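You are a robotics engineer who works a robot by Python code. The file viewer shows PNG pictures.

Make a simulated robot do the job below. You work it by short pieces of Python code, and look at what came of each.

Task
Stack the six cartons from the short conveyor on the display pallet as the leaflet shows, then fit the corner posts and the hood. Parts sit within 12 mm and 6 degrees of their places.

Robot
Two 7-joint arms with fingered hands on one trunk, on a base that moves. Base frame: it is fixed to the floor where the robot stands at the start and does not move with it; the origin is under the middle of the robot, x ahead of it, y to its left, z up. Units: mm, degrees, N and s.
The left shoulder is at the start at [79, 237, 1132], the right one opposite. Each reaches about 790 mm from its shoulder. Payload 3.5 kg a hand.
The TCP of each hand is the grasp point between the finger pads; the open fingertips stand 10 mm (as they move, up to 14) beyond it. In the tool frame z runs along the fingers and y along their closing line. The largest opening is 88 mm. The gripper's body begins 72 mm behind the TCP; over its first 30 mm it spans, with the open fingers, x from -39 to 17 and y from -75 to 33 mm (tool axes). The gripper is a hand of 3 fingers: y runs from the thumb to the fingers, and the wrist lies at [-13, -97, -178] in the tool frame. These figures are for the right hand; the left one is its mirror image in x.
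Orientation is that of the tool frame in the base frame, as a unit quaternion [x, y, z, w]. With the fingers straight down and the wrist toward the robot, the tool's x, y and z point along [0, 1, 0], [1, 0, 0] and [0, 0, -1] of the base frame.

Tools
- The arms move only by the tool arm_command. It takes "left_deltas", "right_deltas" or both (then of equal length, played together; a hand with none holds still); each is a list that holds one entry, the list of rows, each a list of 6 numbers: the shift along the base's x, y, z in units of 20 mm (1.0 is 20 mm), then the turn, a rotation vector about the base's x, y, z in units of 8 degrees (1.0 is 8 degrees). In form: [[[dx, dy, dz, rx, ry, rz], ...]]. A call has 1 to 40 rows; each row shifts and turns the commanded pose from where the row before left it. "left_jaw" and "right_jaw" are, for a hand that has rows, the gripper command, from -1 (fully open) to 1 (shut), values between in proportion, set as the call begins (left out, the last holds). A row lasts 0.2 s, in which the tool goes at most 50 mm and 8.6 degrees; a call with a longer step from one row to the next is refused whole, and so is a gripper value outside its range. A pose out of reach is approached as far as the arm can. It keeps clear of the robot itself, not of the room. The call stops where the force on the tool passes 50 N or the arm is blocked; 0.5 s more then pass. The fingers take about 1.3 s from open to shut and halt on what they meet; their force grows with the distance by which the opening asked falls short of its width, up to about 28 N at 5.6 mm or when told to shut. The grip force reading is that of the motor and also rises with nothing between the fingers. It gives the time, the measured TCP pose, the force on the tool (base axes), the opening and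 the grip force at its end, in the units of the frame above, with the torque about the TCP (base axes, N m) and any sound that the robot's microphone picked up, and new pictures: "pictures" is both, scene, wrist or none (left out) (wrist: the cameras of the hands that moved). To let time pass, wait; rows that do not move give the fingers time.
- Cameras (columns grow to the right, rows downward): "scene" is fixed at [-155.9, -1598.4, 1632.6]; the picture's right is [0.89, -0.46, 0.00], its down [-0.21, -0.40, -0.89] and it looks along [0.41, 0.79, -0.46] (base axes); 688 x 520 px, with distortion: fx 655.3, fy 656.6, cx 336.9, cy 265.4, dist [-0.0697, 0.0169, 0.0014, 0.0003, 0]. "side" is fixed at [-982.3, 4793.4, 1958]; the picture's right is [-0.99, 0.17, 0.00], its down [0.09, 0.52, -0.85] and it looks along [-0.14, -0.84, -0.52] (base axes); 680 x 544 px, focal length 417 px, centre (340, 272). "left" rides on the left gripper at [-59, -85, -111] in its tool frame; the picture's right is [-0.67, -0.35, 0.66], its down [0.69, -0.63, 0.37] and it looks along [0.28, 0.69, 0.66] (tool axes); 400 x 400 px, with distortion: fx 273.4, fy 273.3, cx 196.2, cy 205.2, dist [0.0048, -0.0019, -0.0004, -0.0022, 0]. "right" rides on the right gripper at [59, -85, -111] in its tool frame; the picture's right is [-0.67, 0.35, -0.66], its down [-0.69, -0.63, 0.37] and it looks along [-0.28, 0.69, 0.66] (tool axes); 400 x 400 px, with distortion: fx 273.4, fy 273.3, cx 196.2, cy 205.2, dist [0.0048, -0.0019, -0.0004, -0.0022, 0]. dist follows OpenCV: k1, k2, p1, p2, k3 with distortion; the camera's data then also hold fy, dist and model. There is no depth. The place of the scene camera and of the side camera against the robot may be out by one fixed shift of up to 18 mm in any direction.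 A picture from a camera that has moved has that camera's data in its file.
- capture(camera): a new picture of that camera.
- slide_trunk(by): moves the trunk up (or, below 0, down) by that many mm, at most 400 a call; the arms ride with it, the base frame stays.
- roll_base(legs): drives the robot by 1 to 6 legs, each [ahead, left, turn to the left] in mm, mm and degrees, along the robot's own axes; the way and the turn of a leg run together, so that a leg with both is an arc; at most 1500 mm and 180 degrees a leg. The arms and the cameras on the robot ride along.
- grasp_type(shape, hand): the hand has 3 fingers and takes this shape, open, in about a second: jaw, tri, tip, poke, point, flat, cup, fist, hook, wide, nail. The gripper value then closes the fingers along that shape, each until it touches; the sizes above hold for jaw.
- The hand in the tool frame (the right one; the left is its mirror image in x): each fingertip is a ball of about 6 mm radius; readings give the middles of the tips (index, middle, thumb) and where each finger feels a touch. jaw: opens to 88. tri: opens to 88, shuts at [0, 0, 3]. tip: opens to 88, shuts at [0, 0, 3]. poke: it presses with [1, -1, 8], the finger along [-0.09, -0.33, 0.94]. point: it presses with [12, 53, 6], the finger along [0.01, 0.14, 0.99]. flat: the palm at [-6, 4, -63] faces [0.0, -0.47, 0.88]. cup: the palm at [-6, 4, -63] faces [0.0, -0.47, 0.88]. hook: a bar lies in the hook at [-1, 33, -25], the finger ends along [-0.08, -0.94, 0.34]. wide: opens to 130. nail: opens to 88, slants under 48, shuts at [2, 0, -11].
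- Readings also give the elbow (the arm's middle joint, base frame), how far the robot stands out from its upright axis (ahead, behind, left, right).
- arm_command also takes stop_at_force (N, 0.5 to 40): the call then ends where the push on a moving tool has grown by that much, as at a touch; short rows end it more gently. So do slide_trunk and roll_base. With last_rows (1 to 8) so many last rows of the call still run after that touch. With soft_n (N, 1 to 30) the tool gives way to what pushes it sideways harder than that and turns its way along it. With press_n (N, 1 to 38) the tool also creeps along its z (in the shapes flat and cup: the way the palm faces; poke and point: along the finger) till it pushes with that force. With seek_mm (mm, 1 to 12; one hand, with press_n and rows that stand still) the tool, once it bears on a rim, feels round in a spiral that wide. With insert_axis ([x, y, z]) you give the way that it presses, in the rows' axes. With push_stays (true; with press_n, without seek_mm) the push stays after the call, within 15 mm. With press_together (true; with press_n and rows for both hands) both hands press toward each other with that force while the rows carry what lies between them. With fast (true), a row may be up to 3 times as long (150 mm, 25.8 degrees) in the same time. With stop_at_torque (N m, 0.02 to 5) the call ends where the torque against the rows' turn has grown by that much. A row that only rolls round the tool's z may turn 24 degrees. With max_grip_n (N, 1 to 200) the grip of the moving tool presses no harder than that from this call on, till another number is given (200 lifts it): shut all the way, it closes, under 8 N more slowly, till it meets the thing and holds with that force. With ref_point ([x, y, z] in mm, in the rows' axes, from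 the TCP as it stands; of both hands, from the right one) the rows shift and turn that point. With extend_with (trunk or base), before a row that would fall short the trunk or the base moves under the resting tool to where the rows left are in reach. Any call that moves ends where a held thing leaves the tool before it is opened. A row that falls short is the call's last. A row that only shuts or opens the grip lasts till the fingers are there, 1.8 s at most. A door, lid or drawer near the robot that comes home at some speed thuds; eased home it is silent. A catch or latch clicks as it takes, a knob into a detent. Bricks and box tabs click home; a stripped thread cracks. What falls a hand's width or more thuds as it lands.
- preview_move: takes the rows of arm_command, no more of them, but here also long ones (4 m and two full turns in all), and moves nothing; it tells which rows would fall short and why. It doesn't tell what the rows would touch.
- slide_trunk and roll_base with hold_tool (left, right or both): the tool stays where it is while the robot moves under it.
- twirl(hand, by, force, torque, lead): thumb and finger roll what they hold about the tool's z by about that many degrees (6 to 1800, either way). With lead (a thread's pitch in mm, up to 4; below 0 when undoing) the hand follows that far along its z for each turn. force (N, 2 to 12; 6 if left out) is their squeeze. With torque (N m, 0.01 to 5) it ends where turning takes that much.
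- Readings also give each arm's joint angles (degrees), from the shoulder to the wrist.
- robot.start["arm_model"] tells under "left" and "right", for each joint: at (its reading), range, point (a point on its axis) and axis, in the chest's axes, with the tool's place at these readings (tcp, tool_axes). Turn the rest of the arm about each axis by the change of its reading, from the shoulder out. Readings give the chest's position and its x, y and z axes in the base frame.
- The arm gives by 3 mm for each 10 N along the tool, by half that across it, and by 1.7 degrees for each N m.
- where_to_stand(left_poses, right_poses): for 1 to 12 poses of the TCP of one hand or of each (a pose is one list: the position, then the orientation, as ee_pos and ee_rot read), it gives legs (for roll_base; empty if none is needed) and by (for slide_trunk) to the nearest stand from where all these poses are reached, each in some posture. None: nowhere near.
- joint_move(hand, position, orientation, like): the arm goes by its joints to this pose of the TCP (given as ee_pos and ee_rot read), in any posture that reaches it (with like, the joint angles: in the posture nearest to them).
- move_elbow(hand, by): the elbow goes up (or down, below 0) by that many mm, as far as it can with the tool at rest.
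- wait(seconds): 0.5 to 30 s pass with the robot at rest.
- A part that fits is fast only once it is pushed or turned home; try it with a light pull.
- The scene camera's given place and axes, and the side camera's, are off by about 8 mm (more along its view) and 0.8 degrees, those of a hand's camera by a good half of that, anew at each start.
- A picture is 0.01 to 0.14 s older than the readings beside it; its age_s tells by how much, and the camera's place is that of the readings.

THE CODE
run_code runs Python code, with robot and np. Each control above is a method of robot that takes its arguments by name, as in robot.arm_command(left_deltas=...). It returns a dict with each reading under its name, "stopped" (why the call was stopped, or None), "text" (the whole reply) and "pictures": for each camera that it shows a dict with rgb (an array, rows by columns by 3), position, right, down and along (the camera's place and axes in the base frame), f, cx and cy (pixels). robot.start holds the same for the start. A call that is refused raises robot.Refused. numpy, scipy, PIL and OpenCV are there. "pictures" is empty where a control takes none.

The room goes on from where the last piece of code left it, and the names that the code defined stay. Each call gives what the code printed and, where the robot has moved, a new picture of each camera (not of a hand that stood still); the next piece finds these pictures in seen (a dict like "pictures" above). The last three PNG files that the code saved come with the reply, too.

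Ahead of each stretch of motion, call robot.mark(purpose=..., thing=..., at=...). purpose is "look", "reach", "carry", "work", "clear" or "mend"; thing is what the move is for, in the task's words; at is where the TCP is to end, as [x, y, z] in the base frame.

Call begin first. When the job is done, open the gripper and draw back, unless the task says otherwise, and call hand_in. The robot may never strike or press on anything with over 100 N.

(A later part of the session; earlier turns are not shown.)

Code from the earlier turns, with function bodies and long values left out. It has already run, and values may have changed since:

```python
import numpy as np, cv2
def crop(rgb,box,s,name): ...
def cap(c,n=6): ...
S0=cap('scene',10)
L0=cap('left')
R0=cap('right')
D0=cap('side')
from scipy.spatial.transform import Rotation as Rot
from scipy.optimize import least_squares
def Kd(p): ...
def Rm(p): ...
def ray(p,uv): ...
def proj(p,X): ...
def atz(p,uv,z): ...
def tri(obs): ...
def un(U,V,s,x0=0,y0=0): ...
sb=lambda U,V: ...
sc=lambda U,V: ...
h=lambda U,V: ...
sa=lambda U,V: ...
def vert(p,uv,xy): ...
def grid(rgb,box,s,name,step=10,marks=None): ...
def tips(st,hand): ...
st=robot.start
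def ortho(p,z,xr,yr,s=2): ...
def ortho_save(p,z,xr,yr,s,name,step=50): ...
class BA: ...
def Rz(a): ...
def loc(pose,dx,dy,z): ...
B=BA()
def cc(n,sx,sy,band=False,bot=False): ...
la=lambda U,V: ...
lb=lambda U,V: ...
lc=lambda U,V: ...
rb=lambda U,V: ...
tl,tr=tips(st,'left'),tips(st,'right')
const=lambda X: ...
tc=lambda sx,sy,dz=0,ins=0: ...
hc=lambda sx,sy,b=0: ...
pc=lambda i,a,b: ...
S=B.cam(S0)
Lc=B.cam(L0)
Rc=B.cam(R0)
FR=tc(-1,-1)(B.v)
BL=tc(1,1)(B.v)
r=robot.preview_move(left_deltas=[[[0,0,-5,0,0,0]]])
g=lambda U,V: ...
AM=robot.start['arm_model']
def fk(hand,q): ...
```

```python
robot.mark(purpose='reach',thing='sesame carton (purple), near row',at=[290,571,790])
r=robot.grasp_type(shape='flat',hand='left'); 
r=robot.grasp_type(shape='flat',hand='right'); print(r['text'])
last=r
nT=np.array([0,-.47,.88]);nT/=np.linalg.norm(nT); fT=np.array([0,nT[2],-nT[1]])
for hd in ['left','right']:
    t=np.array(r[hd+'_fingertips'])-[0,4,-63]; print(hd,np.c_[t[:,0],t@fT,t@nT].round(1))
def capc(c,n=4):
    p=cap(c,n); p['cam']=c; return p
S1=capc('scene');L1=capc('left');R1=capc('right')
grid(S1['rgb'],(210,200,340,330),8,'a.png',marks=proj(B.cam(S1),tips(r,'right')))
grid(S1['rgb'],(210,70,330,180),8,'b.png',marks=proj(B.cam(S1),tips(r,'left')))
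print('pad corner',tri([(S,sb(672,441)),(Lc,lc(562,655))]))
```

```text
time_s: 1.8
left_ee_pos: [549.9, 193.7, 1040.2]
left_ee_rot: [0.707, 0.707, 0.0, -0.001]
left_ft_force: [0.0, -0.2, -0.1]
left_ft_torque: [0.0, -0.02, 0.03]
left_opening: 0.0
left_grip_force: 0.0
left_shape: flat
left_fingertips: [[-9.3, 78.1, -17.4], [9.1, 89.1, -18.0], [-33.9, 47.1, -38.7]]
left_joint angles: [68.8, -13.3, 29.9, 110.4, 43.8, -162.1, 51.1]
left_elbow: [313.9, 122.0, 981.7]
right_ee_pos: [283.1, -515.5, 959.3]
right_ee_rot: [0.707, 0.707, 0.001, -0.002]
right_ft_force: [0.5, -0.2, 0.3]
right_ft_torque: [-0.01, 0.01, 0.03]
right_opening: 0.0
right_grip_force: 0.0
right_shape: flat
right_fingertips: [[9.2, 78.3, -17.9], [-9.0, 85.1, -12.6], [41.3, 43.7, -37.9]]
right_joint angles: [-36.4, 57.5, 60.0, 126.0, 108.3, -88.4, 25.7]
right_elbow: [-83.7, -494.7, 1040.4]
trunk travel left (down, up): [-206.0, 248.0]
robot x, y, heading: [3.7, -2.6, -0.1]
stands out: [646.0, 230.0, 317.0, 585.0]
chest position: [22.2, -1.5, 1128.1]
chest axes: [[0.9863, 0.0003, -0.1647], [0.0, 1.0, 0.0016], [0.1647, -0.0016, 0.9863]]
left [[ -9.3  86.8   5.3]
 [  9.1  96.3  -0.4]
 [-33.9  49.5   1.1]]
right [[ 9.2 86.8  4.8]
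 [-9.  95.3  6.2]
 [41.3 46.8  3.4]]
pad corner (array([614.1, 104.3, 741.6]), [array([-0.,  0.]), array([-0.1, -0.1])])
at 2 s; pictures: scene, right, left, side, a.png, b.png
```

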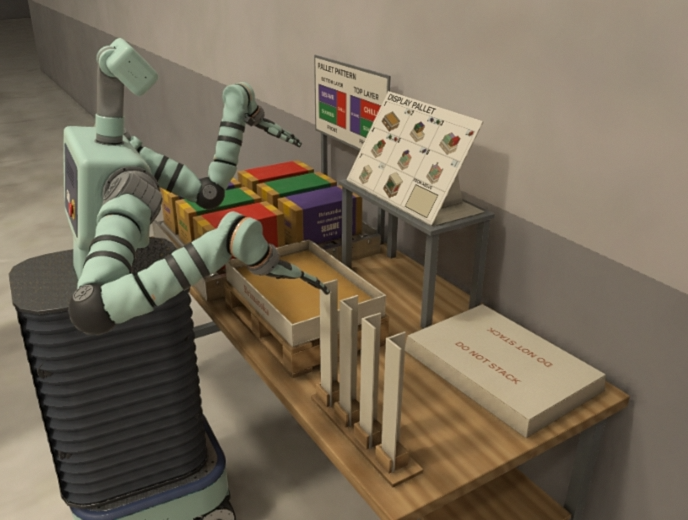

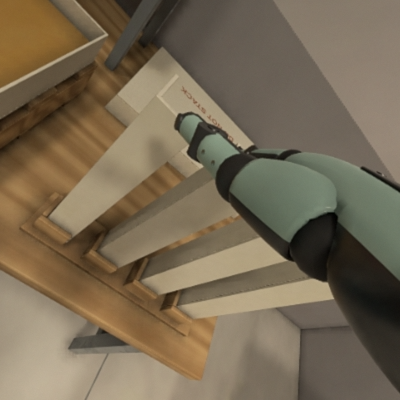

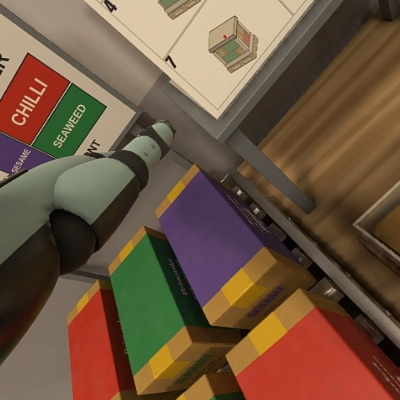

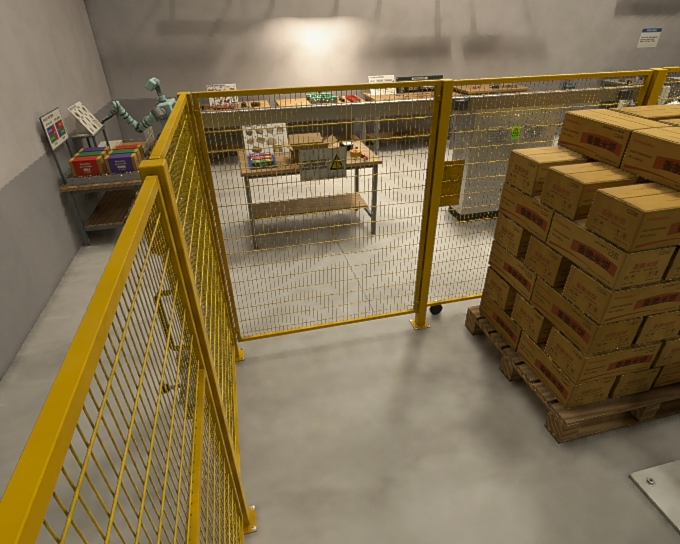

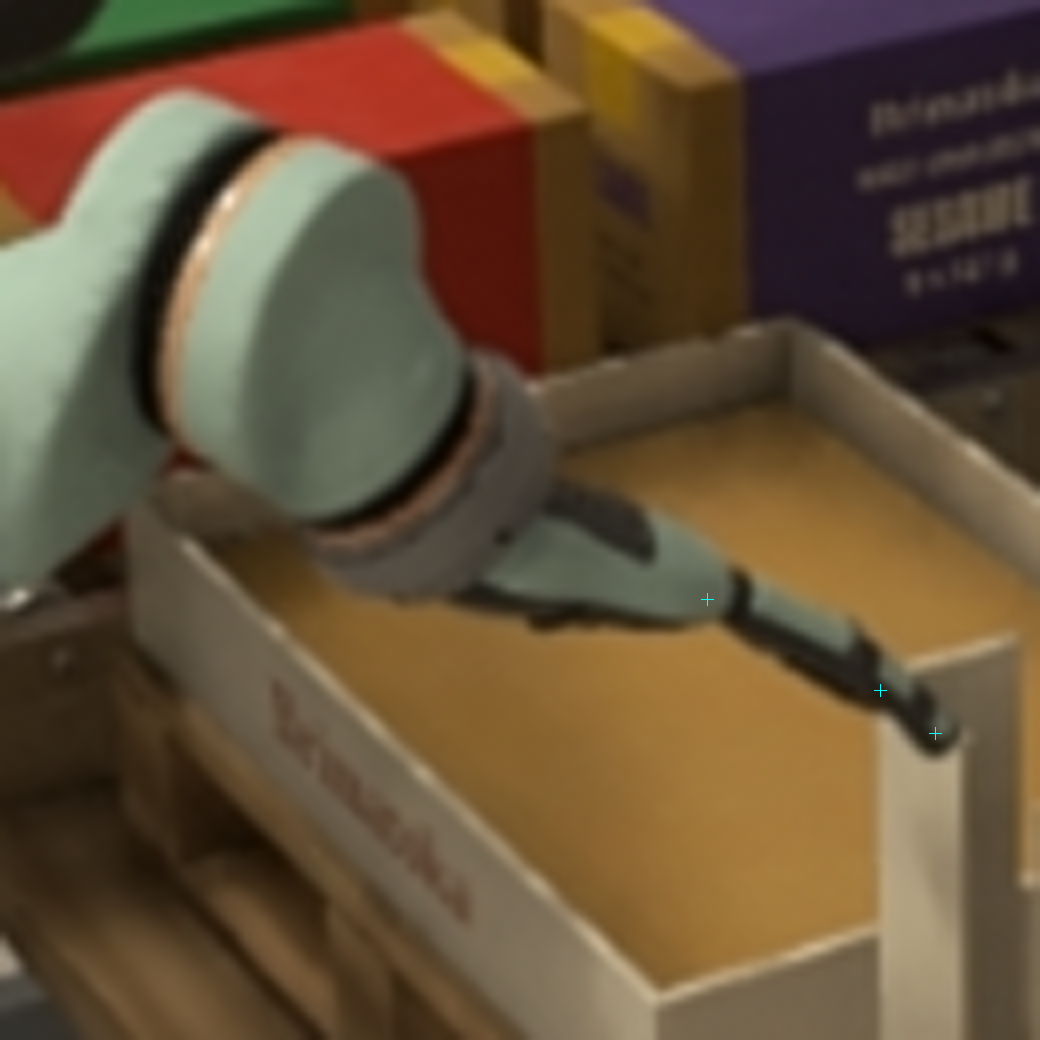

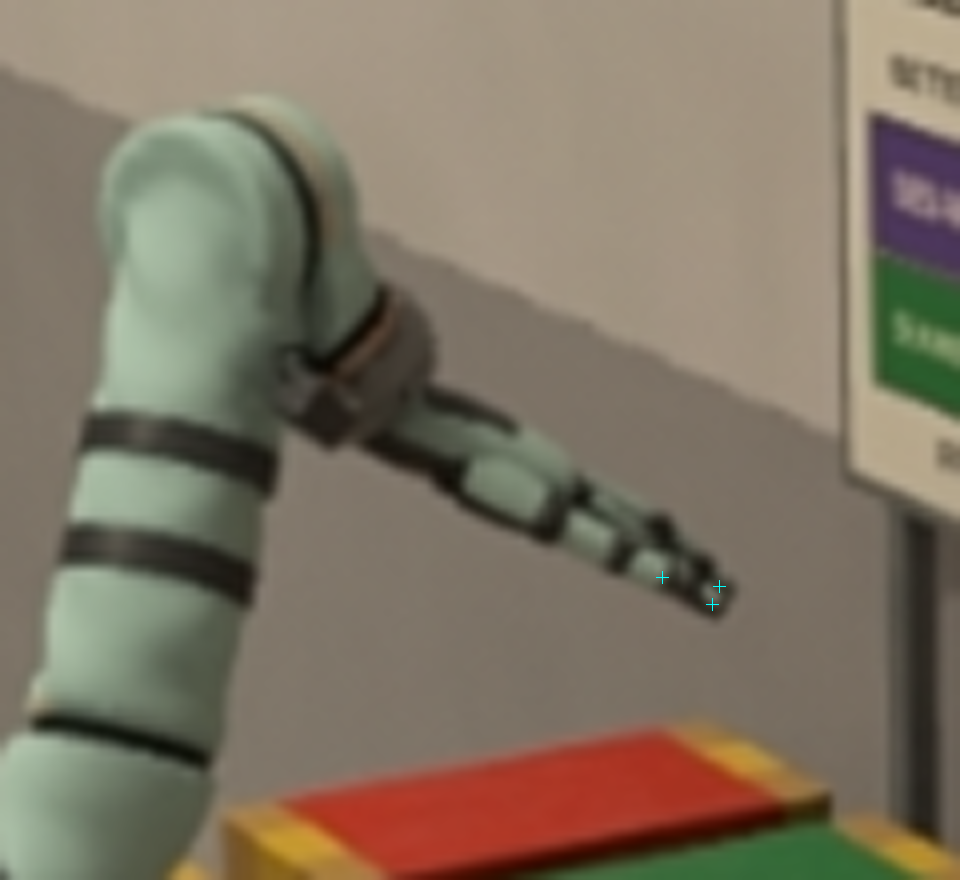

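```python
PALM=np.array([0,4,-63.])
CT=PALM+91*fT+11*nT     # finger pad contact point, tool frame
def flatR(f,n):
    f=np.array(f,float);n=np.array(n,float); n/=np.linalg.norm(n); f=f-n*(f@n); f/=np.linalg.norm(f)
    return np.c_[np.cross(f,n),fT[1]*f+nT[1]*n,fT[2]*f+nT[2]*n]
def clamp(c,psi,half,tilt,lean=0):
    # c: midpoint of the two pad contact points; returns tcp poses
    Rc_=Rz(psi); out={}
    for hd,sg in (('left',1),('right',-1)):
        n=np.array([0,-sg,0.]); f=np.array([np.sin(np.radians(tilt)),0,-np.cos(np.radians(tilt))])
        l=np.radians(lean); f,n=np.cos(l)*f+np.sin(l)*n,np.cos(l)*n-np.sin(l)*f
        R=Rc_@flatR(f,n); C=np.array(c)+Rc_@np.array([0,sg*half,0]); out[hd]=(C-R@CT,R)
    return out
def chest_of(s): return np.array(s['chest position']),np.array(s['chest axes']).T
C0p,C0R=chest_of(last); base0=np.array(last['robot x, y, heading'])
chest_rel=(Rz(-base0[2])@(C0p-np.r_[base0[:2],0]),Rz(-base0[2])@C0R)
def chest_at(b,dz=0): return np.r_[b[:2],dz]+Rz(b[2])@chest_rel[0],Rz(b[2])@chest_rel[1]
def ik(hd,pose,ch,q0,it=60,pref=None):
    p=ch[1].T@(pose[0]-ch[0]); R=ch[1].T@pose[1]; q=np.array(q0,float); rg=np.array(AM[hd]['range'])
    for k in range(it):
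        pp,RR,pts,axs=fk(hd,q)
        e=np.r_[p-pp,300*Rot.from_matrix(R@RR.T).as_rotvec()]
        if np.linalg.norm(e)<.3 and pref is None: break
        J=np.r_[np.cross(axs,pp-pts).T,300*axs.T]
        Ji=J.T@np.linalg.inv(J@J.T+100*np.eye(6)); dq=np.degrees(Ji@e)
        if pref is not None and k<it-10: dq+=(np.eye(7)-Ji@J)@(pref-q)*.3
        m=np.abs(dq).max(); dq*=min(1,15/max(m,1e-9)); q=np.clip(q+dq,rg[:,0],rg[:,1])
    pp,RR,pts,axs=fk(hd,q); err=np.linalg.norm(np.r_[p-pp,300*Rot.from_matrix(R@RR.T).as_rotvec()])
    return q,err,pts@ch[1].T+ch[0]
def sols(hd,pose,ch,n=30,seed=0):
    rs=np.random.RandomState(seed); rg=np.array(AM[hd]['range']); o=[]
    for i in range(n):
        q,e,pts=ik(hd,pose,ch,rs.uniform(rg[:,0],rg[:,1])*.8)
        if e<1: o.append((q,pts,np.minimum(q-rg[:,0],rg[:,1]-q).min()))
    return sorted(o,key=lambda a:-a[2])
np.set_printoptions(suppress=True,linewidth=160)
def rep(name,poses,ch,k=4):
    print(name)
    for hd in poses:
        o=sols(hd,poses[hd],ch)
        for q,pts,m in o[:k]: print('  ',hd,q.round(),'elb',pts[3].round(),'wr',pts[5].round(),round(m))
        if not o: print('  ',hd,'none')
for tilt in (0,25):
    rep('pick t%d'%tilt,clamp([417,581,780],94.5,128,tilt),chest_at(np.array([0,330,45.]),50))
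    rep('place t%d'%tilt,clamp([560,-30,828],4.7,128,tilt),chest_at(np.array([20,-70,5.]),50))
```

```text
pick t0
   left [  49.   18.  -62.  110.   61. -106. -103.] elb [ -1. 721. 957.] wr [ 226.  553. 1014.] 34
   left [  56.   21.  -68.  111.   63. -101.  -99.] elb [ 12. 743. 984.] wr [ 226.  553. 1014.] 33
   left [  89.   25. -100.  111.   64.  -71.  -80.] elb [  87.  774. 1135.] wr [ 226.  553. 1014.] 33
   left [ 74.  26. -85. 111.  65. -85. -89.] elb [  50.  776. 1062.] wr [ 226.  553. 1014.] 33
   right [  66.   34.  -46.   48.  123. -118.  101.] elb [ 469.  337. 1059.] wr [ 610.  583. 1014.] 41
   right [  77.   40.  -78.   48.  141. -100.   90.] elb [ 485.  341. 1106.] wr [ 610.  583. 1014.] 23
   right [  82.   40.  -91.   48.  -86.   94. -151.] elb [ 487.  349. 1125.] wr [ 610.  583. 1014.] 21
   right [  85.   40. -101.   48.  -76.   90. -152.] elb [ 486.  356. 1139.] wr [ 610.  583. 1014.] 20
place t0
   left [  72.   48.  -68.   85. -106.   74.  -65.] elb [ 315.  344. 1111.] wr [ 531.  161. 1062.] 58
   left [  71.   47.  -66.   85. -108.   76.  -66.] elb [ 314.  343. 1104.] wr [ 531.  161. 1062.] 56
   left [ 89.  50. -95.  85. -81.  55. -64.] elb [ 334.  333. 1180.] wr [ 531.  161. 1062.] 52
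   left [  66.   45.  -58.   85. -116.   83.  -68.] elb [ 308.  340. 1081.] wr [ 531.  161. 1062.] 48
   right [  70.   51.  -66.   86. -107.   76.  -67.] elb [ 374. -435. 1107.] wr [ 563. -223. 1062.] 57
   right [  69.   50.  -64.   86. -109.   77.  -68.] elb [ 373. -435. 1102.] wr [ 563. -223. 1062.] 55
   right [ 88.  54. -94.  86. -81.  56. -66.] elb [ 392. -422. 1180.] wr [ 563. -223. 1062.] 53
   right [  64.   48.  -56.   86. -116.   84.  -70.] elb [ 366. -432. 1079.] wr [ 563. -223. 1062.] 48
pick t25
   left [  47.    4.  -71.  102.   50. -132.  -94.] elb [ 32. 654. 937.] wr [233. 456. 987.] 27
   left [  46.    3.  -70.  102.   48. -132.  -96.] elb [ 27. 648. 931.] wr [234. 456. 987.] 26
   left [ 36.  -1. -64. 102. 122. 131. -23.] elb [  5. 611. 908.] wr [234. 456. 987.] 22
   left [ 56.   7. -77. 103. 144. 131.   0.] elb [ 55. 680. 966.] wr [234. 456. 987.] 20
   right [  46.   40.  -26.   67.  115. -103.   82.] elb [ 462.  245. 1002.] wr [618. 486. 987.] 49
   right [  91.   -5.  123.   68.  -26. -118.   22.] elb [ 356.  479. 1105.] wr [618. 486. 987.] 18
   right [  89.   -6.  119.   68.  -21. -121.   25.] elb [ 352.  478. 1097.] wr [618. 486. 987.] 17
   right [ 87.  -7. 115.  68.  78. 125. 121.] elb [ 348.  476. 1087.] wr [618. 486. 987.] 16
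place t25
   left [  67.   57.  -74.  109. -137.   52.  -35.] elb [ 280.  384. 1107.] wr [ 434.  153. 1035.] 27
   left [  63.   56.  -69.  109. -138.   55.  -38.] elb [ 275.  384. 1094.] wr [ 434.  153. 1035.] 26
   left [  61.   55.  -67.  109. -139.   57.  -40.] elb [ 271.  384. 1086.] wr [ 434.  153. 1035.] 25
   left [  57.   53.  -61.  108. -141.   61.  -45.] elb [ 264.  382. 1068.] wr [ 434.  153. 1035.] 23
   right [  63.   60.  -70.  110. -136.   53.  -38.] elb [ 342. -481. 1104.] wr [ 466. -231. 1035.] 28
   right [  62.   59.  -69.  110. -136.   53.  -39.] elb [ 341. -482. 1101.] wr [ 466. -231. 1035.] 28
   right [  60.   59.  -66.  110. -137.   55.  -41.] elb [ 338. -482. 1092.] wr [ 466. -231. 1035.] 27
   right [  57.   57.  -62.  110. -138.   58.  -44.] elb [ 333. -482. 1080.] wr [ 466. -231. 1035.] 26
at 2 s; pictures: none, as the robot has not moved
```

```python
def pose_of(s,hd): return np.array(s[hd+'_ee_pos']),Rot.from_quat(s[hd+'_ee_rot']).as_matrix()
def rel(pose,b,dz,b0):   # world pose seen from planned stand b -> same relative pose at the stand b0
    M=Rz(b0[2]-b[2]); return M@(pose[0]-np.r_[b[:2],dz])+np.r_[b0[:2],0],M@pose[1]
def rows_of(p0,seq):
    o=[];p=p0
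    for q in seq:
        o.append(np.r_[(q[0]-p[0])/20,np.degrees(Rot.from_matrix(q[1]@p[1].T).as_rotvec())/8].tolist()); p=q
    return o
def interp(a,b,t):
    return a[0]+(b[0]-a[0])*t,Rot.from_rotvec(t*Rot.from_matrix(b[1]@a[1].T).as_rotvec()).as_matrix()@a[1]
def preview(seq,s=None):
    s=s or last; kw={hd+'_deltas':[rows_of(pose_of(s,hd),[q[hd] for q in seq])] for hd in seq[0]}
    return robot.preview_move(**kw)['text']
def relp(P,b,dz,b0=None):
    b0=np.array(last['robot x, y, heading']) if b0 is None else b0
    return {hd:rel(P[hd],np.array(b,float),dz,b0) for hd in P}
for tilt in (0,15,30):
  for dz in (0,100):
    bp=(0,330,45);bq=(20,-70,5)
    seq=[relp(clamp([417,581,950],94.5,140,tilt),bp,dz),relp(clamp([417,581,780],94.5,128,tilt),bp,dz),relp(clamp([417,581,950],94.5,128,tilt),bp,dz),
         relp(clamp([560,-30,950],4.7,128,tilt),bq,dz),relp(clamp([560,-30,828],4.7,128,tilt),bq,dz)]
    print(tilt,dz,preview(seq).split('\nleft fingertips')[0][:700])
```

```text
0 0 left hand would fall short: row 1, 2, 3, 4, 5 (row 1: the arm would meet the robot's body; short by 280.0 mm and 139.0 degrees; another posture of the arm reaches the last pose; with extend_with the robot looks for a place from which the rows are in reach)
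0 100 left hand would fall short: row 1, 2, 3, 4, 5 (row 1: the arm would meet the robot's body; short by 302.0 mm and 138.0 degrees; another posture of the arm reaches the last pose; with extend_with the robot looks for a place from which the rows are in reach)
15 0 left hand would fall short: row 1, 2, 3, 4, 5 (row 1: the arm would meet the robot's body; short by 295.0 mm and 131.0 degrees; another posture of the arm reaches the last pose; with extend_with the robot looks for a place from which the rows are in reach)
15 100 left hand would fall short: row 1, 2, 3, 4, 5 (row 1: the arm would meet the robot's body; short by 314.0 mm and 130.0 degrees; another posture of the arm reaches the last pose; with extend_with the robot looks for a place from which the rows are in reach)
30 0 left hand would fall short: row 1, 2, 3, 4, 5 (row 1: the arm would meet the robot's body; short by 309.0 mm and 124.0 degrees; another posture of the arm reaches the last pose; with extend_with the robot looks for a place from which the rows are in reach)
right hand would fall short: row 4, 5 (row 4: joint 7 at its end (1 is at the shoulder); short by 4.0 mm and 2.0 degrees; another posture of the arm reaches the last pose; with extend_with the robot looks for a place from which the rows are in reach)
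30 100 left hand would fall short: row 1, 2, 3, 4, 5 (row 1: the arm would meet the robot's body; short by 327.0 mm and 123.0 degrees; another posture of the arm reaches the last pose; with extend_with the robot looks for a place from which the rows are in reach)
at 2 s; pictures: scene, side
```

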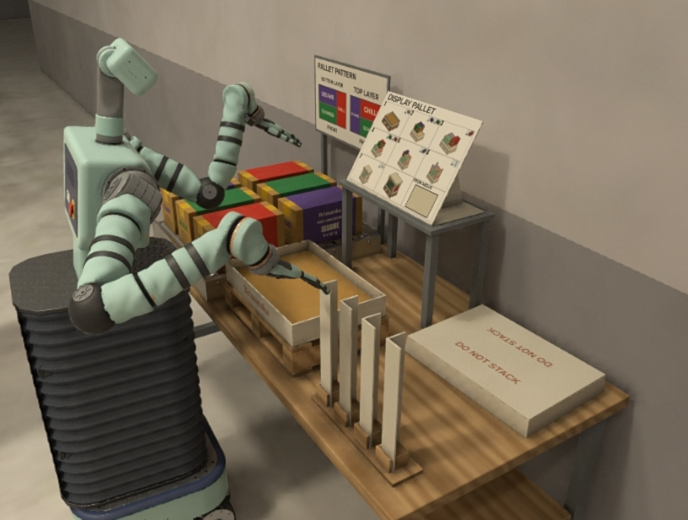

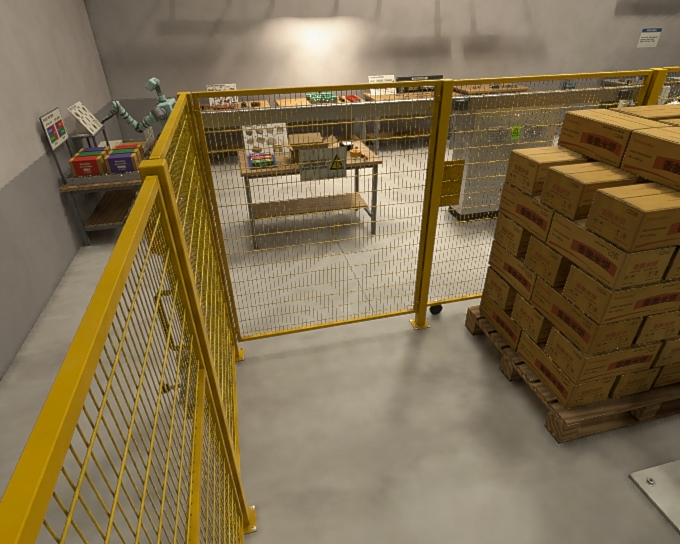

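```python
def swivel(hd,pts,ch):
    s,e,w=pts[1],pts[3],pts[5]; a=(w-s)/np.linalg.norm(w-s); d=np.array([0,0,-1.]); d-=a*(a@d); d/=np.linalg.norm(d)
    o=np.cross(a,d)*(1 if hd=='left' else -1); v=e-s
    return np.degrees(np.arctan2(v@o,v@d))
def sweep(name,poses,ch,n=120):
    print(name)
    for hd in poses:
        o=sols(hd,poses[hd],ch,n)
        for br in (-1,1):
            for sw in (20,45,70,95):
                c=[a for a in o if np.sign(a[0][5])==br and abs(swivel(hd,a[1],ch)-sw)<12.5]
                if c: print('  ',hd[0],sw,c[0][0].round(),'elbz',c[0][1][3][2].round(),round(c[0][2]))
for tilt in (0,20):
    sweep('pick t%d'%tilt,clamp([417,581,780],94.5,128,tilt),chest_at(np.array([0,330,45.]),50))
    sweep('place t%d'%tilt,clamp([560,-30,828],4.7,128,tilt),chest_at(np.array([20,-70,5.]),50))
```

```text
pick t0
   l 20 [  36.    8.  -50.  110.   55. -116. -115.] elbz 909.0 31
   l 45 [  41.   13.  -55.  110.   58. -112. -110.] elbz 926.0 34
   l 70 [  56.   21.  -68.  111.   63. -101.  -99.] elbz 984.0 33
   l 95 [  89.   25. -100.  111.   64.  -71.  -80.] elbz 1135.0 33
   l 20 [ 27.  -1. -42. 109. 146. 120. -28.] elbz 890.0 18
   l 45 [ 41.  12. -55. 110. 164. 113.  -4.] elbz 925.0 0
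   l 70 [  74.   26.  -86.  111. -164.   85.   43.] elbz 1065.0 0
   l 95 [  93.   24. -103.  111. -153.   67.   66.] elbz 1151.0 11
   r 20 [  59.   20.   -7.   47.  101. -144.  110.] elbz 1016.0 20
   r 45 [  63.   30.  -33.   47.  116. -126.  104.] elbz 1042.0 38
   r 70 [  64.   32.  -39.   48.  119. -123.  103.] elbz 1050.0 41
   r 95 [  77.   40.  -78.   48.  141. -100.   90.] elbz 1106.0 23
   r 70 [  70.   37.  -59.   48. -122.  111. -155.] elbz 1078.0 17
   r 95 [  73.   38.  -67.   48. -112.  106. -153.] elbz 1091.0 19
place t0
   l 20 [  49.   22.  -18.   84.   98. -123.  168.] elbz 974.0 4
   l 45 [  56.   36.  -39.   84.  105. -100.  164.] elbz 1027.0 8
   l 70 [ 63.  43. -51.  85. 109. -88. 161.] elbz 1063.0 11
   l 95 [ 85.  50. -88.  85. 125. -59. 148.] elbz 1163.0 24
   l 20 [  47.    9.   -2.   83.  164.  140. -118.] elbz 952.0 0
   l 45 [  56.   36.  -39.   84. -137.  100.  -78.] elbz 1026.0 27
   l 70 [  66.   45.  -58.   85. -116.   83.  -68.] elbz 1081.0 48
   l 95 [  74.   49.  -71.   85. -103.   72.  -65.] elbz 1119.0 59
   r 20 [  47.   22.  -14.   85.   99. -126.  169.] elbz 968.0 3
   r 45 [  54.   38.  -36.   86.  106. -101.  163.] elbz 1024.0 9
   r 70 [ 61.  46. -51.  86. 111. -88. 160.] elbz 1066.0 12
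   r 95 [ 84.  54. -88.  86. 125. -59. 147.] elbz 1166.0 25
   r 20 [  45.    8.    2.   85.  158.  145. -125.] elbz 947.0 6
   r 45 [  52.   36.  -33.   85. -142.  105.  -82.] elbz 1014.0 22
   r 70 [  64.   48.  -56.   86. -116.   84.  -70.] elbz 1079.0 48
   r 95 [  75.   52.  -73.   86. -100.   70.  -66.] elbz 1128.0 58
pick t20
   l 20 [  27.   -5.  -54.  104.   27. -124. -124.] elbz 891.0 18
   l 45 [  57.   10.  -76.  105.   60. -125.  -86.] elbz 974.0 33
   l 70 [  64.   11.  -82.  105.   64. -121.  -81.] elbz 1001.0 34
   l 20 [ 32.  -1. -58. 104. 124. 127. -25.] elbz 899.0 22
   l 45 [ 58.  10. -77. 105. 153. 125.   7.] elbz 975.0 11
   l 70 [ 67.  12. -84. 105. 164. 119.  19.] elbz 1011.0 0
   l 95 [  94.    9. -105.  105. -164.   94.   57.] elbz 1136.0 0
   r 20 [  46.   27.   -7.   65.  106. -125.   93.] elbz 976.0 39
   r 45 [  48.   37.  -24.   65.  113. -110.   89.] elbz 1003.0 51
   r 70 [ 52.  44. -38.  65. 120. -99.  84.] elbz 1030.0 44
   r 95 [ 65.  52. -68.  66. 136. -80.  73.] elbz 1091.0 28
   r 45 [  49.   40.  -29.   65. -131.  106. -160.] elbz 1013.0 12
   r 70 [  57.   49.  -52.   66. -105.   89. -153.] elbz 1058.0 19
   r 95 [  73.   54.  -85.   66.  -73.   71. -153.] elbz 1121.0 19
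place t20
   l 45 [  36.   25.  -21.  104.   77. -103.  158.] elbz 939.0 14
   l 70 [ 49.  45. -45. 104.  81. -78. 163.] elbz 1022.0 9
   l 95 [ 75.  57. -81. 105.  81. -49. 169.] elbz 1136.0 3
   l 45 [  43.   38.  -34.  104. -153.   89.  -71.] elbz 983.0 11
   l 70 [  59.   52.  -59.  105. -134.   65.  -50.] elbz 1069.0 30
   l 95 [  77.   57.  -84.  105. -124.   47.  -35.] elbz 1143.0 39
   r 20 [  31.   11.   -5.  105.   73. -119.  151.] elbz 908.0 21
   r 45 [  36.   30.  -21.  105.   79. -100.  157.] elbz 947.0 15
   r 70 [ 48.  49. -45. 106.  82. -75. 162.] elbz 1030.0 10
   r 95 [ 76.  61. -84. 106.  81. -45. 167.] elbz 1148.0 5
   r 45 [  40.   40.  -32.  105. -151.   88.  -72.] elbz 984.0 13
   r 70 [  56.   54.  -56.  106. -134.   66.  -52.] elbz 1067.0 30
   r 95 [  71.   60.  -78.  106. -124.   50.  -40.] elbz 1132.0 38
at 2 s; pictures: none, as the robot has not moved
```

```python
import time
def _rod(a,t):
    c,s=np.cos(t),np.sin(t);x,y,z=a;C=1-c
    return np.array([[c+x*x*C,x*y*C-z*s,x*z*C+y*s],[y*x*C+z*s,c+y*y*C,y*z*C-x*s],[z*x*C-y*s,z*y*C+x*s,c+z*z*C]])
MD={}
for hd in AM:
    m=AM[hd]; T=np.array(m['tool_axes']).T; U,_,Vt=np.linalg.svd(T)
    MD[hd]=(np.array(m['point']),np.array([np.array(a)/np.linalg.norm(a) for a in m['axis']]),np.array(m['at']),np.array(m['tcp']),U@Vt,np.array(m['range']))
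def fk(hd,q):
    P,A,at,tcp,T,_=MD[hd]; R=np.eye(3); t=np.zeros(3); pts=np.zeros((7,3)); axs=np.zeros((7,3)); d=np.radians(np.array(q)-at)
    for i in range(7):
        pts[i]=R@P[i]+t; axs[i]=R@A[i]; Ri=_rod(A[i],d[i]); t=R@(P[i]-Ri@P[i])+t; R=R@Ri
    return R@tcp+t,R@T,pts,axs
def rv(R):
    v=np.array([R[2,1]-R[1,2],R[0,2]-R[2,0],R[1,0]-R[0,1]])/2; s=np.linalg.norm(v); c=(np.trace(R)-1)/2
    return v if s<1e-9 else v/s*np.arctan2(s,c)
def iks(hd,pose,ch,q0,sw,it=40):
    p=ch[1].T@(pose[0]-ch[0]); R=ch[1].T@pose[1]; q=np.array(q0,float)
    for k in range(it):
        pp,RR,pts,axs=fk(hd,q); W=pts@ch[1].T
        es=np.radians(sw-swivel(hd,W,ch))
        e=np.r_[p-pp,300*rv(R@RR.T),100*es]
        if np.linalg.norm(e)<.5: break
        a=pts[5]-pts[1]; a/=np.linalg.norm(a); r=pts[3]-pts[1]; r-=a*(a@r); tdir=np.cross(a,r)/(r@r+1)*(1 if hd=='left' else -1)
        Je=np.cross(axs,pts[3]-pts); Je[3:]=0
        J=np.r_[np.cross(axs,pp-pts).T,300*axs.T,100*(Je@tdir)[None]]
        dq=np.degrees(J.T@np.linalg.solve(J@J.T+30*np.eye(7),e)); dq*=min(1,25/max(np.abs(dq).max(),1e-9)); q=q+dq
    q=(q+180)%360-180; rg=MD[hd][5]
    return q,np.linalg.norm(e),pts@ch[1].T+ch[0],np.minimum(q-rg[:,0],rg[:,1]-q).min()
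ch=chest_at(np.array([0,0,0.]),50)
seed={-1:[55,36,-39,84,105,-100,164],1:[56,36,-39,84,-137,100,-78]}
for hd in ('left','right'):
  for br in (-1,1):
    print(hd,br)
    for tilt in (-15,0,15,30,45,60):
        s=''
        for yaw in (0,15,30,45):
            q,e,pts,m=iks(hd,clamp([490,-20,800],yaw,128,tilt)[hd],ch,seed[br],55)
            s+=' | %4d %4d %4d (%3d)%s'%(q[4],q[5],q[6],m,'' if e<2 else 'X')
        print('  t',tilt,s)
```

```text
left -1
  t -15  |  115 -110  171 (  0) |  107 -101 -172 (  0) |   96  -94 -153 ( 18) |   83  -90 -131 ( 28)
  t 0  |   98  -99  170 (  1) |   88  -95 -169 (  2) |   78  -96 -145 ( 26) |   69 -101 -119 ( 22)
  t 15  |   78  -88  168 (  3) |   67  -91 -165 (  6) |   59 -101 -137 ( 20) |   59 -115 -107 ( 20)
  t 30  |   55  -76  166 (  5) |   43  -88 -162 (  9) |   42 -107 -129 ( 18) |   53 -130  -96 ( 23)
  t 45  |   27  -62  167 (  4) |   17  -85 -156 ( 15) |   26 -115 -122 ( 21) |   50 -145  -87 ( 18)
  t 60  |   -5  -48  176 ( -4) |   -6  -84 -148 ( 23) |   13 -122 -116 ( 29) |   49 -158  -78 (  5)
left 1
  t -15  | -135  110  -80 ( 28) | -135  101  -55 ( 28) | -140   94  -30 ( 23) | -150   90   -5 ( 13)
  t 0  | -142   99  -70 ( 21) | -149   96  -47 ( 14) | -160   96  -23 (  3) | -173  101   -2 ( -9)
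  t 15  | -152   88  -63 ( 11) | -167   91  -40 ( -3) |  177  101  -19 (-13) |  163  115   -4 (  0)
  t 30  | -167   76  -56 ( -3) |  171   88  -33 ( -7) |  153  107  -18 ( 10) |  138  130  -11 ( 23)
  t 45  |  174   62  -46 (-10) |  148   85  -26 ( 15) |  129  115  -19 ( 21) |  114  145  -22 ( 18)
  t 60  |  148   48  -29 ( 15) |  124   84  -17 ( 24) |  108  122  -21 ( 29) |   90  158  -37 (  5)
right -1
  t -15  |  118 -114  169 (  2) |  122 -123  153 ( 18) |  121 -128  133 ( 33) |  177 -128  113 (-13)X
  t 0  |  101 -101  165 (  6) |  109 -107  148 ( 23) |  114 -113  131 ( 40) |  116 -119  112 ( 42)
  t 15  |   82  -89  161 ( 10) |   94  -91  140 ( 31) |  104  -97  121 ( 50) |  112 -103  104 ( 51)
  t 30  |   60  -74  156 ( 15) |   78  -74  130 ( 36) |   95  -79  108 ( 50) |  108  -87   89 ( 55)
  t 45  |   34  -57  154 ( 17) |   63  -53  117 ( 32) |   90  -59   89 ( 46) |  110  -72   69 ( 53)
  t 60  |    0  -39  161 ( 10) |   53  -29  100 ( 34) |   97  -42   60 ( 48) |  121  -61   43 ( 42)
right 1
  t -15  | -137  114  -86 ( 26) | -142  123 -111 ( 21) | -150  128 -139 ( 13) |   15  132 -171 (  0)X
  t 0  | -141  101  -77 ( 22) | -139  107 -100 ( 24) | -140  113 -123 ( 23) | -144  119 -148 ( 19)
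  t 15  | -149   89  -70 ( 14) | -140   91  -94 ( 23) | -134   97 -117 ( 29) | -133  103 -141 ( 30)
  t 30  | -161   74  -64 (  2) | -142   74  -91 ( 21) | -129   79 -116 ( 34) | -122   87 -141 ( 30)
  t 45  | -176   57  -56 (-12) | -144   53  -90 ( 19) | -121   59 -122 ( 42) | -109   72 -150 ( 21)
  t 60  |  160   39  -39 (  3) | -141   29  -94 ( 22) | -104   42 -141 ( 30) |  -92   61 -169 (  2)
at 2 s; pictures: none, as the robot has not moved
```

```python
def brief(r):
    global last
    last=r
    print('t',r['time_s'],'stopped:',r['stopped'],'base',r['robot x, y, heading'],'chest',r['chest position'])
    for hd in ('left','right'):
        print(' ',hd[0],r[hd+'_ee_pos'],'F',r[hd+'_ft_force'],'T',r[hd+'_ft_torque'],'q',np.round(r[hd+'_joint angles']).astype(int).tolist(),'elb',np.round(r[hd+'_elbow']).astype(int).tolist())
    known=('time_s','left_','right_','trunk travel','robot x','stands out','chest ')
    for l in r['text'].split('\n'):
        if not l.startswith(known) or 'touch' in l or 'feel' in l: print('  |',l)
robot.mark(purpose='reach',thing='sesame carton (purple), near row',at=[290,571,790])
r=robot.slide_trunk(by=100); brief(r); print(r['chest axes'],r['trunk travel left (down, up)'])
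C0p,C0R=chest_of(last); base0=np.array(last['robot x, y, heading'])
chest_rel=(Rz(-base0[2])@(C0p-np.r_[base0[:2],0]),Rz(-base0[2])@C0R)
def study(name,P,b,sw=50,dz=0,br=(-1,-1)):
    s=name
    for hd,bb in zip(('left','right'),br):
        if hd not in P: continue
        q,e,pts,m=iks(hd,P[hd],chest_at(np.array(b,float),dz),seed[bb],sw)
        s+='\n    %s %s m%d %s elb %s wr %s'%(hd[0],q.round().astype(int).tolist(),m,'' if e<2 else 'X%d'%e,pts[3].round().astype(int).tolist(),pts[5].round().astype(int).tolist())
    print(s)
for tilt in (15,25):
  for b in [(0,290,58),(0,330,58),(0,260,64)]:
    study('pick t%d %s'%(tilt,b),clamp([417,581,785],94.5,128,tilt),b)
  for b in [(10,160,-20),(10,110,-20),(10,160,-25)]:
    study('place t%d %s'%(tilt,b),clamp([560,-30,833],4.7,128,tilt),b)
```

```text
t 3.5 stopped: None base [3.7, -2.6, -0.1] chest [-10.4, -1.7, 1229.7]
  l [550.2, 194.7, 1139.5] F [-0.9, -0.4, 0.0] T [0.0, 0.01, 0.01] q [58, 0, 16, 102, 60, -158, 66] elb [298, 199, 1074]
  r [283.7, -516.2, 1058.8] F [-0.7, -0.3, -0.8] T [0.01, -0.01, 0.02] q [-49, 70, 54, 122, 104, -71, 24] elb [-103, -513, 1204]
[[0.9981, 0.0001, -0.0615], [0.0, 1.0, 0.0014], [0.0615, -0.0014, 0.9981]] [-306.0, 148.0]
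pick t15 (0, 290, 58)
    l [48, 2, -71, 84, 45, -93, -123] m25  elb [-36, 600, 1017] wr [231, 493, 1008]
    r [43, 37, -20, 48, 107, -106, 82] m46  elb [450, 294, 1062] wr [615, 523, 1008]
pick t15 (0, 330, 58)
    l [49, -1, -75, 85, 45, -97, -116] m21  elb [-24, 626, 1016] wr [231, 493, 1008]
    r [34, 40, -16, 59, 108, -109, 86] m54  elb [452, 290, 1046] wr [615, 523, 1008]
pick t15 (0, 260, 64)
    l [51, -1, -70, 77, 45, -87, -133] m21  elb [-49, 559, 1025] wr [231, 493, 1008]
    r [39, 40, -16, 49, 107, -105, 83] m47  elb [456, 290, 1060] wr [615, 523, 1008]
place t15 (10, 160, -20)
    l [39, 30, -40, 93, 64, -85, -176] m-3  elb [345, 412, 1025] wr [472, 156, 1056]
    r [66, 17, -35, 27, 101, -87, 95] m25  elb [227, -181, 1120] wr [503, -228, 1056]
place t15 (10, 110, -20)
    l [32, 34, -34, 99, 67, -87, -180] m-7  elb [327, 402, 1019] wr [472, 156, 1056]
    r [63, 16, -38, 38, 98, -85, 105] m36  elb [219, -227, 1102] wr [503, -228, 1056]
place t15 (10, 160, -25)
    l [34, 34, -35, 99, 64, -87, -173] m-1  elb [354, 416, 1019] wr [472, 156, 1056]
    r [61, 17, -49, 30, 112, -90, 104] m27 X161 elb [181, -211, 1104] wr [441, -234, 983]
pick t25 (0, 290, 58)
    l [48, -2, -76, 81, 38, -99, -118] m21  elb [-24, 582, 1014] wr [234, 456, 992]
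    r [35, 38, -16, 54, 109, -98, 72] m52  elb [449, 260, 1045] wr [618, 486, 992]
pick t25 (0, 330, 58)
    l [48, -6, -80, 81, 39, -103, -112] m17  elb [-11, 605, 1014] wr [234, 456, 992]
    r [28, 41, -11, 64, 109, -101, 75] m54  elb [446, 259, 1033] wr [618, 486, 992]
pick t25 (0, 260, 64)
    l [50, -5, -74, 75, 36, -91, -128] m18  elb [-39, 542, 1020] wr [234, 456, 992]
    r [32, 41, -12, 56, 108, -97, 74] m53  elb [456, 254, 1043] wr [618, 486, 992]
place t25 (10, 160, -20)
    l [36, 30, -43, 99, 50, -82, -173] m0  elb [331, 420, 1013] wr [434, 153, 1040]
    r [54, 24, -34, 49, 97, -78, 96] m46  elb [181, -219, 1077] wr [466, -231, 1040]
place t25 (10, 110, -20)
    l [29, 35, -37, 105, 52, -82, -178] m-5  elb [311, 410, 1007] wr [434, 153, 1040]
    r [53, 21, -38, 56, 92, -75, 104] m44  elb [181, -258, 1067] wr [466, -231, 1040]
place t25 (10, 160, -25)
    l [30, 33, -39, 104, 49, -84, -170] m1  elb [340, 423, 1009] wr [434, 153, 1040]
    r [62, 16, -37, 36, 99, -76, 89] m33  elb [187, -195, 1098] wr [466, -231, 1040]
at 4 s; pictures: scene, right, left, side
```

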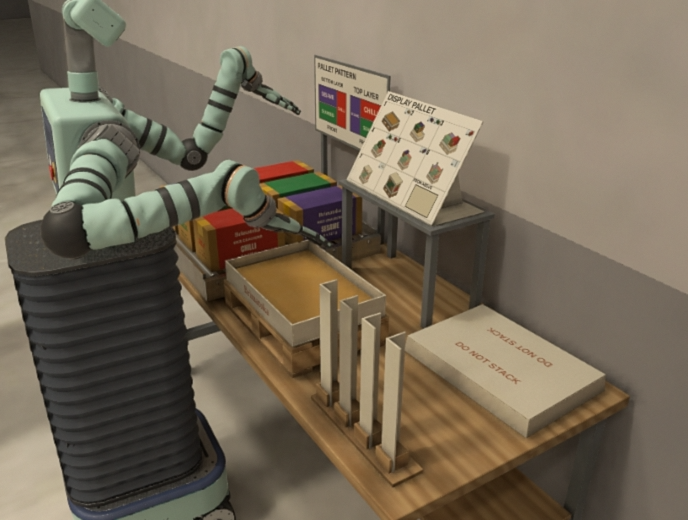

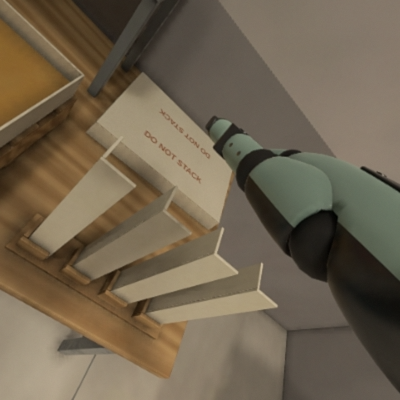

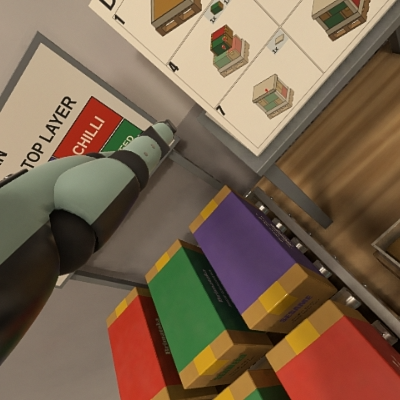

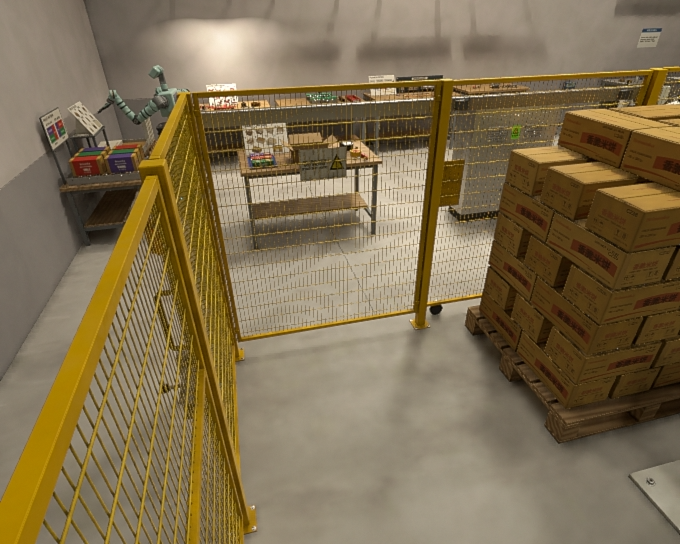

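```python
S2=capc('scene');L2=capc('left');R2=capc('right'); st2=last
def clamp2(c,psi,half,tl,tr,lean=0):
    return {'left':clamp(c,psi,half,tl,lean)['left'],'right':clamp(c,psi,half,tr,lean)['right']}
for tl,tr in ((-10,15),(-20,15)):
  for sw in (40,65):
    for b in [(-20,300,52),(-20,260,60)]:
        study('pick %d sw%d %s'%(tl,sw,b),clamp2([417,581,785],94.5,128,tl,tr),b,sw,br=(1,-1))
    for b in [(20,0,0),(20,60,-10)]:
        study('place %d sw%d %s'%(tl,sw,b),clamp2([560,-30,833],4.7,128,tl,tr),b,sw,br=(1,-1))
crop(L2['rgb'],(80,0,400,180),4,'a.png')
```

```text
pick -10 sw40 (-20, 300, 52)
    l [42, 8, -52, 83, -166, 84, -8] m-2  elb [-62, 629, 1002] wr [223, 594, 1018]
    r [57, 27, -17, 22, 98, -105, 67] m19  elb [412, 342, 1100] wr [615, 523, 1008]
pick -10 sw40 (-20, 260, 60)
    l [48, 1, -51, 69, -159, 81, -18] m4  elb [-64, 574, 1023] wr [223, 594, 1018]
    r [52, 32, -13, 28, 98, -106, 71] m25  elb [423, 326, 1088] wr [615, 523, 1008]
place -10 sw40 (20, 0, 0)
    l [54, 18, -28, 56, -151, 108, -90] m13  elb [308, 277, 1066] wr [572, 164, 1066]
    r [36, 27, -23, 82, 84, -95, 138] m33  elb [242, -343, 1018] wr [503, -228, 1056]
place -10 sw40 (20, 60, -10)
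    l [46, 23, -26, 69, -152, 108, -79] m12  elb [333, 322, 1044] wr [572, 164, 1066]
    r [46, 23, -25, 68, 88, -94, 125] m45  elb [223, -289, 1041] wr [503, -228, 1056]
pick -10 sw65 (-20, 300, 52)
    l [56, 16, -70, 84, -149, 69, 11] m15  elb [-48, 682, 1057] wr [223, 594, 1018]
    r [59, 31, -42, 22, 119, -98, 65] m19  elb [420, 338, 1109] wr [615, 523, 1008]
pick -10 sw65 (-20, 260, 60)
    l [60, 9, -69, 70, -139, 66, -3] m24  elb [-59, 618, 1068] wr [223, 594, 1018]
    r [54, 37, -38, 28, 119, -97, 69] m25  elb [434, 321, 1102] wr [615, 523, 1008]
place -10 sw65 (20, 0, 0)
    l [61, 26, -51, 56, -122, 93, -80] m41  elb [324, 305, 1103] wr [572, 164, 1066]
    r [45, 41, -44, 83, 92, -76, 139] m33  elb [265, -388, 1073] wr [503, -228, 1056]
place -10 sw65 (20, 60, -10)
    l [54, 34, -48, 69, -124, 89, -66] m40  elb [359, 355, 1091] wr [572, 164, 1066]
    r [53, 34, -48, 68, 100, -77, 124] m47  elb [236, -328, 1087] wr [503, -228, 1056]
pick -20 sw40 (-20, 300, 52)
    l [42, 10, -48, 79, -152, 80, -12] m11  elb [-68, 637, 1005] wr [220, 634, 1009]
    r [57, 27, -17, 22, 98, -105, 67] m19  elb [412, 342, 1100] wr [615, 523, 1008]
pick -20 sw40 (-20, 260, 60)
    l [50, 2, -47, 62, -146, 79, -25] m18  elb [-62, 581, 1030] wr [220, 634, 1009]
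    r [52, 32, -13, 28, 98, -106, 71] m25  elb [423, 326, 1088] wr [615, 523, 1008]
place -20 sw40 (20, 0, 0)
    l [66, 12, -27, 28, -148, 112, -102] m15  elb [338, 231, 1115] wr [612, 168, 1057]
    r [36, 27, -23, 82, 84, -95, 138] m33  elb [242, -343, 1018] wr [503, -228, 1056]
place -20 sw40 (20, 60, -10)
    l [54, 20, -25, 51, -148, 113, -87] m16  elb [355, 295, 1071] wr [612, 168, 1057]
    r [46, 23, -25, 68, 88, -94, 125] m45  elb [223, -289, 1041] wr [503, -228, 1056]
pick -20 sw65 (-20, 300, 52)
    l [55, 18, -67, 79, -133, 63, 4] m31  elb [-59, 688, 1056] wr [220, 634, 1009]
    r [59, 31, -42, 22, 119, -98, 65] m19  elb [420, 338, 1109] wr [615, 523, 1008]
pick -20 sw65 (-20, 260, 60)
    l [60, 9, -67, 63, -123, 64, -13] m32  elb [-61, 621, 1070] wr [220, 634, 1009]
    r [54, 37, -38, 28, 119, -97, 69] m25  elb [434, 321, 1102] wr [615, 523, 1008]
place -20 sw65 (20, 0, 0)
    l [69, 17, -51, 28, -120, 103, -97] m25  elb [344, 242, 1129] wr [612, 168, 1057]
    r [45, 41, -44, 83, 92, -76, 139] m33  elb [265, -388, 1073] wr [503, -228, 1056]
place -20 sw65 (20, 60, -10)
    l [60, 28, -49, 51, -119, 98, -78] m45  elb [372, 319, 1104] wr [612, 168, 1057]
    r [53, 34, -48, 68, 100, -77, 124] m47  elb [236, -328, 1087] wr [503, -228, 1056]
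at 4 s; pictures: a.png
```

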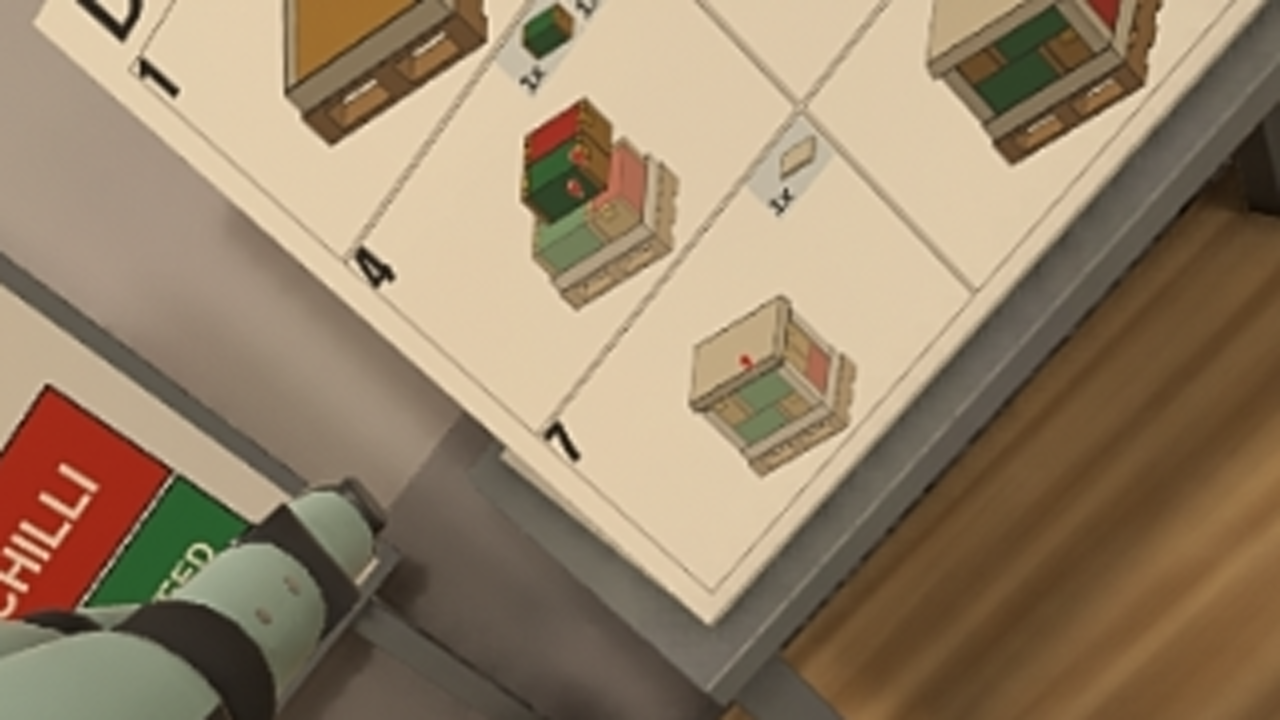

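```python
def base(): return np.array(last['robot x, y, heading'])
def leg(b0,b1):
    th=np.radians(b1[2]-b0[2]); d=(Rz(-b0[2])@np.r_[np.array(b1[:2])-b0[:2],0])[:2]
    if abs(th)>1e-4:
        V=np.array([[np.sin(th),-(1-np.cos(th))],[1-np.cos(th),np.sin(th)]])/th; d=np.linalg.solve(V,d)
    return [float(d[0]),float(d[1]),float(b1[2]-b0[2])]
def drive(*ws,**kw):
    b=base(); legs=[]
    for w in ws: legs.append(leg(b,np.array(w,float))); b=np.array(w,float)
    r=robot.roll_base(legs=legs,**kw); brief(r); return r
TL,TR=-15,15
study('pick',clamp2([417,581,785],94.5,128,TL,TR),(-20,350,55),55,br=(1,-1))
study('hover',clamp2([417,581,900],94.5,142,TL,TR),(-20,350,55),55,br=(1,-1))
robot.mark(purpose='reach',thing='sesame carton (purple), near row',at=[290,571,790])
r=drive((-45,175,27))
if np.linalg.norm(base()[:2]-[-45,175])<20: r=drive((-20,350,55))
```

```text
pick
    l [51, 9, -67, 82, -151, 72, 8] m12  elb [-54, 696, 1033] wr [221, 614, 1014]
    r [39, 41, -22, 52, 112, -107, 80] m50  elb [438, 304, 1062] wr [615, 523, 1008]
hover
    l [58, 13, -59, 99, -154, 92, 9] m10  elb [-49, 726, 1067] wr [207, 613, 1129]
    r [43, 49, -19, 64, 126, -123, 99] m38  elb [464, 290, 1102] wr [629, 525, 1123]
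t 5.9 stopped: None base [-46.4, 173.4, 26.6] chest [-57.9, 171.0, 1230.1]
  l [352.0, 598.2, 1138.8] F [0.0, -0.7, 0.8] T [-0.04, -0.01, 0.04] q [59, 0, 16, 102, 60, -159, 66] elb [124, 487, 1076]
  r [435.6, -153.3, 1061.5] F [-0.8, -0.3, 0.7] T [0.01, -0.01, -0.01] q [-49, 70, 54, 122, 104, -71, 24] elb [96, -332, 1205]
t 8.3 stopped: None base [-23.5, 354.3, 55.3] chest [-28.7, 346.6, 1232.6]
  l [129.1, 916.9, 1139.3] F [0.2, 0.1, -0.4] T [-0.01, -0.03, 0.02] q [59, 0, 16, 102, 60, -159, 66] elb [-15, 713, 1075]
  r [559.7, 294.9, 1061.1] F [0.4, 0.5, -0.1] T [0.01, -0.04, -0.01] q [-49, 70, 54, 122, 104, -71, 24] elb [342, -21, 1203]
at 8 s; pictures: scene, right, left, side
```

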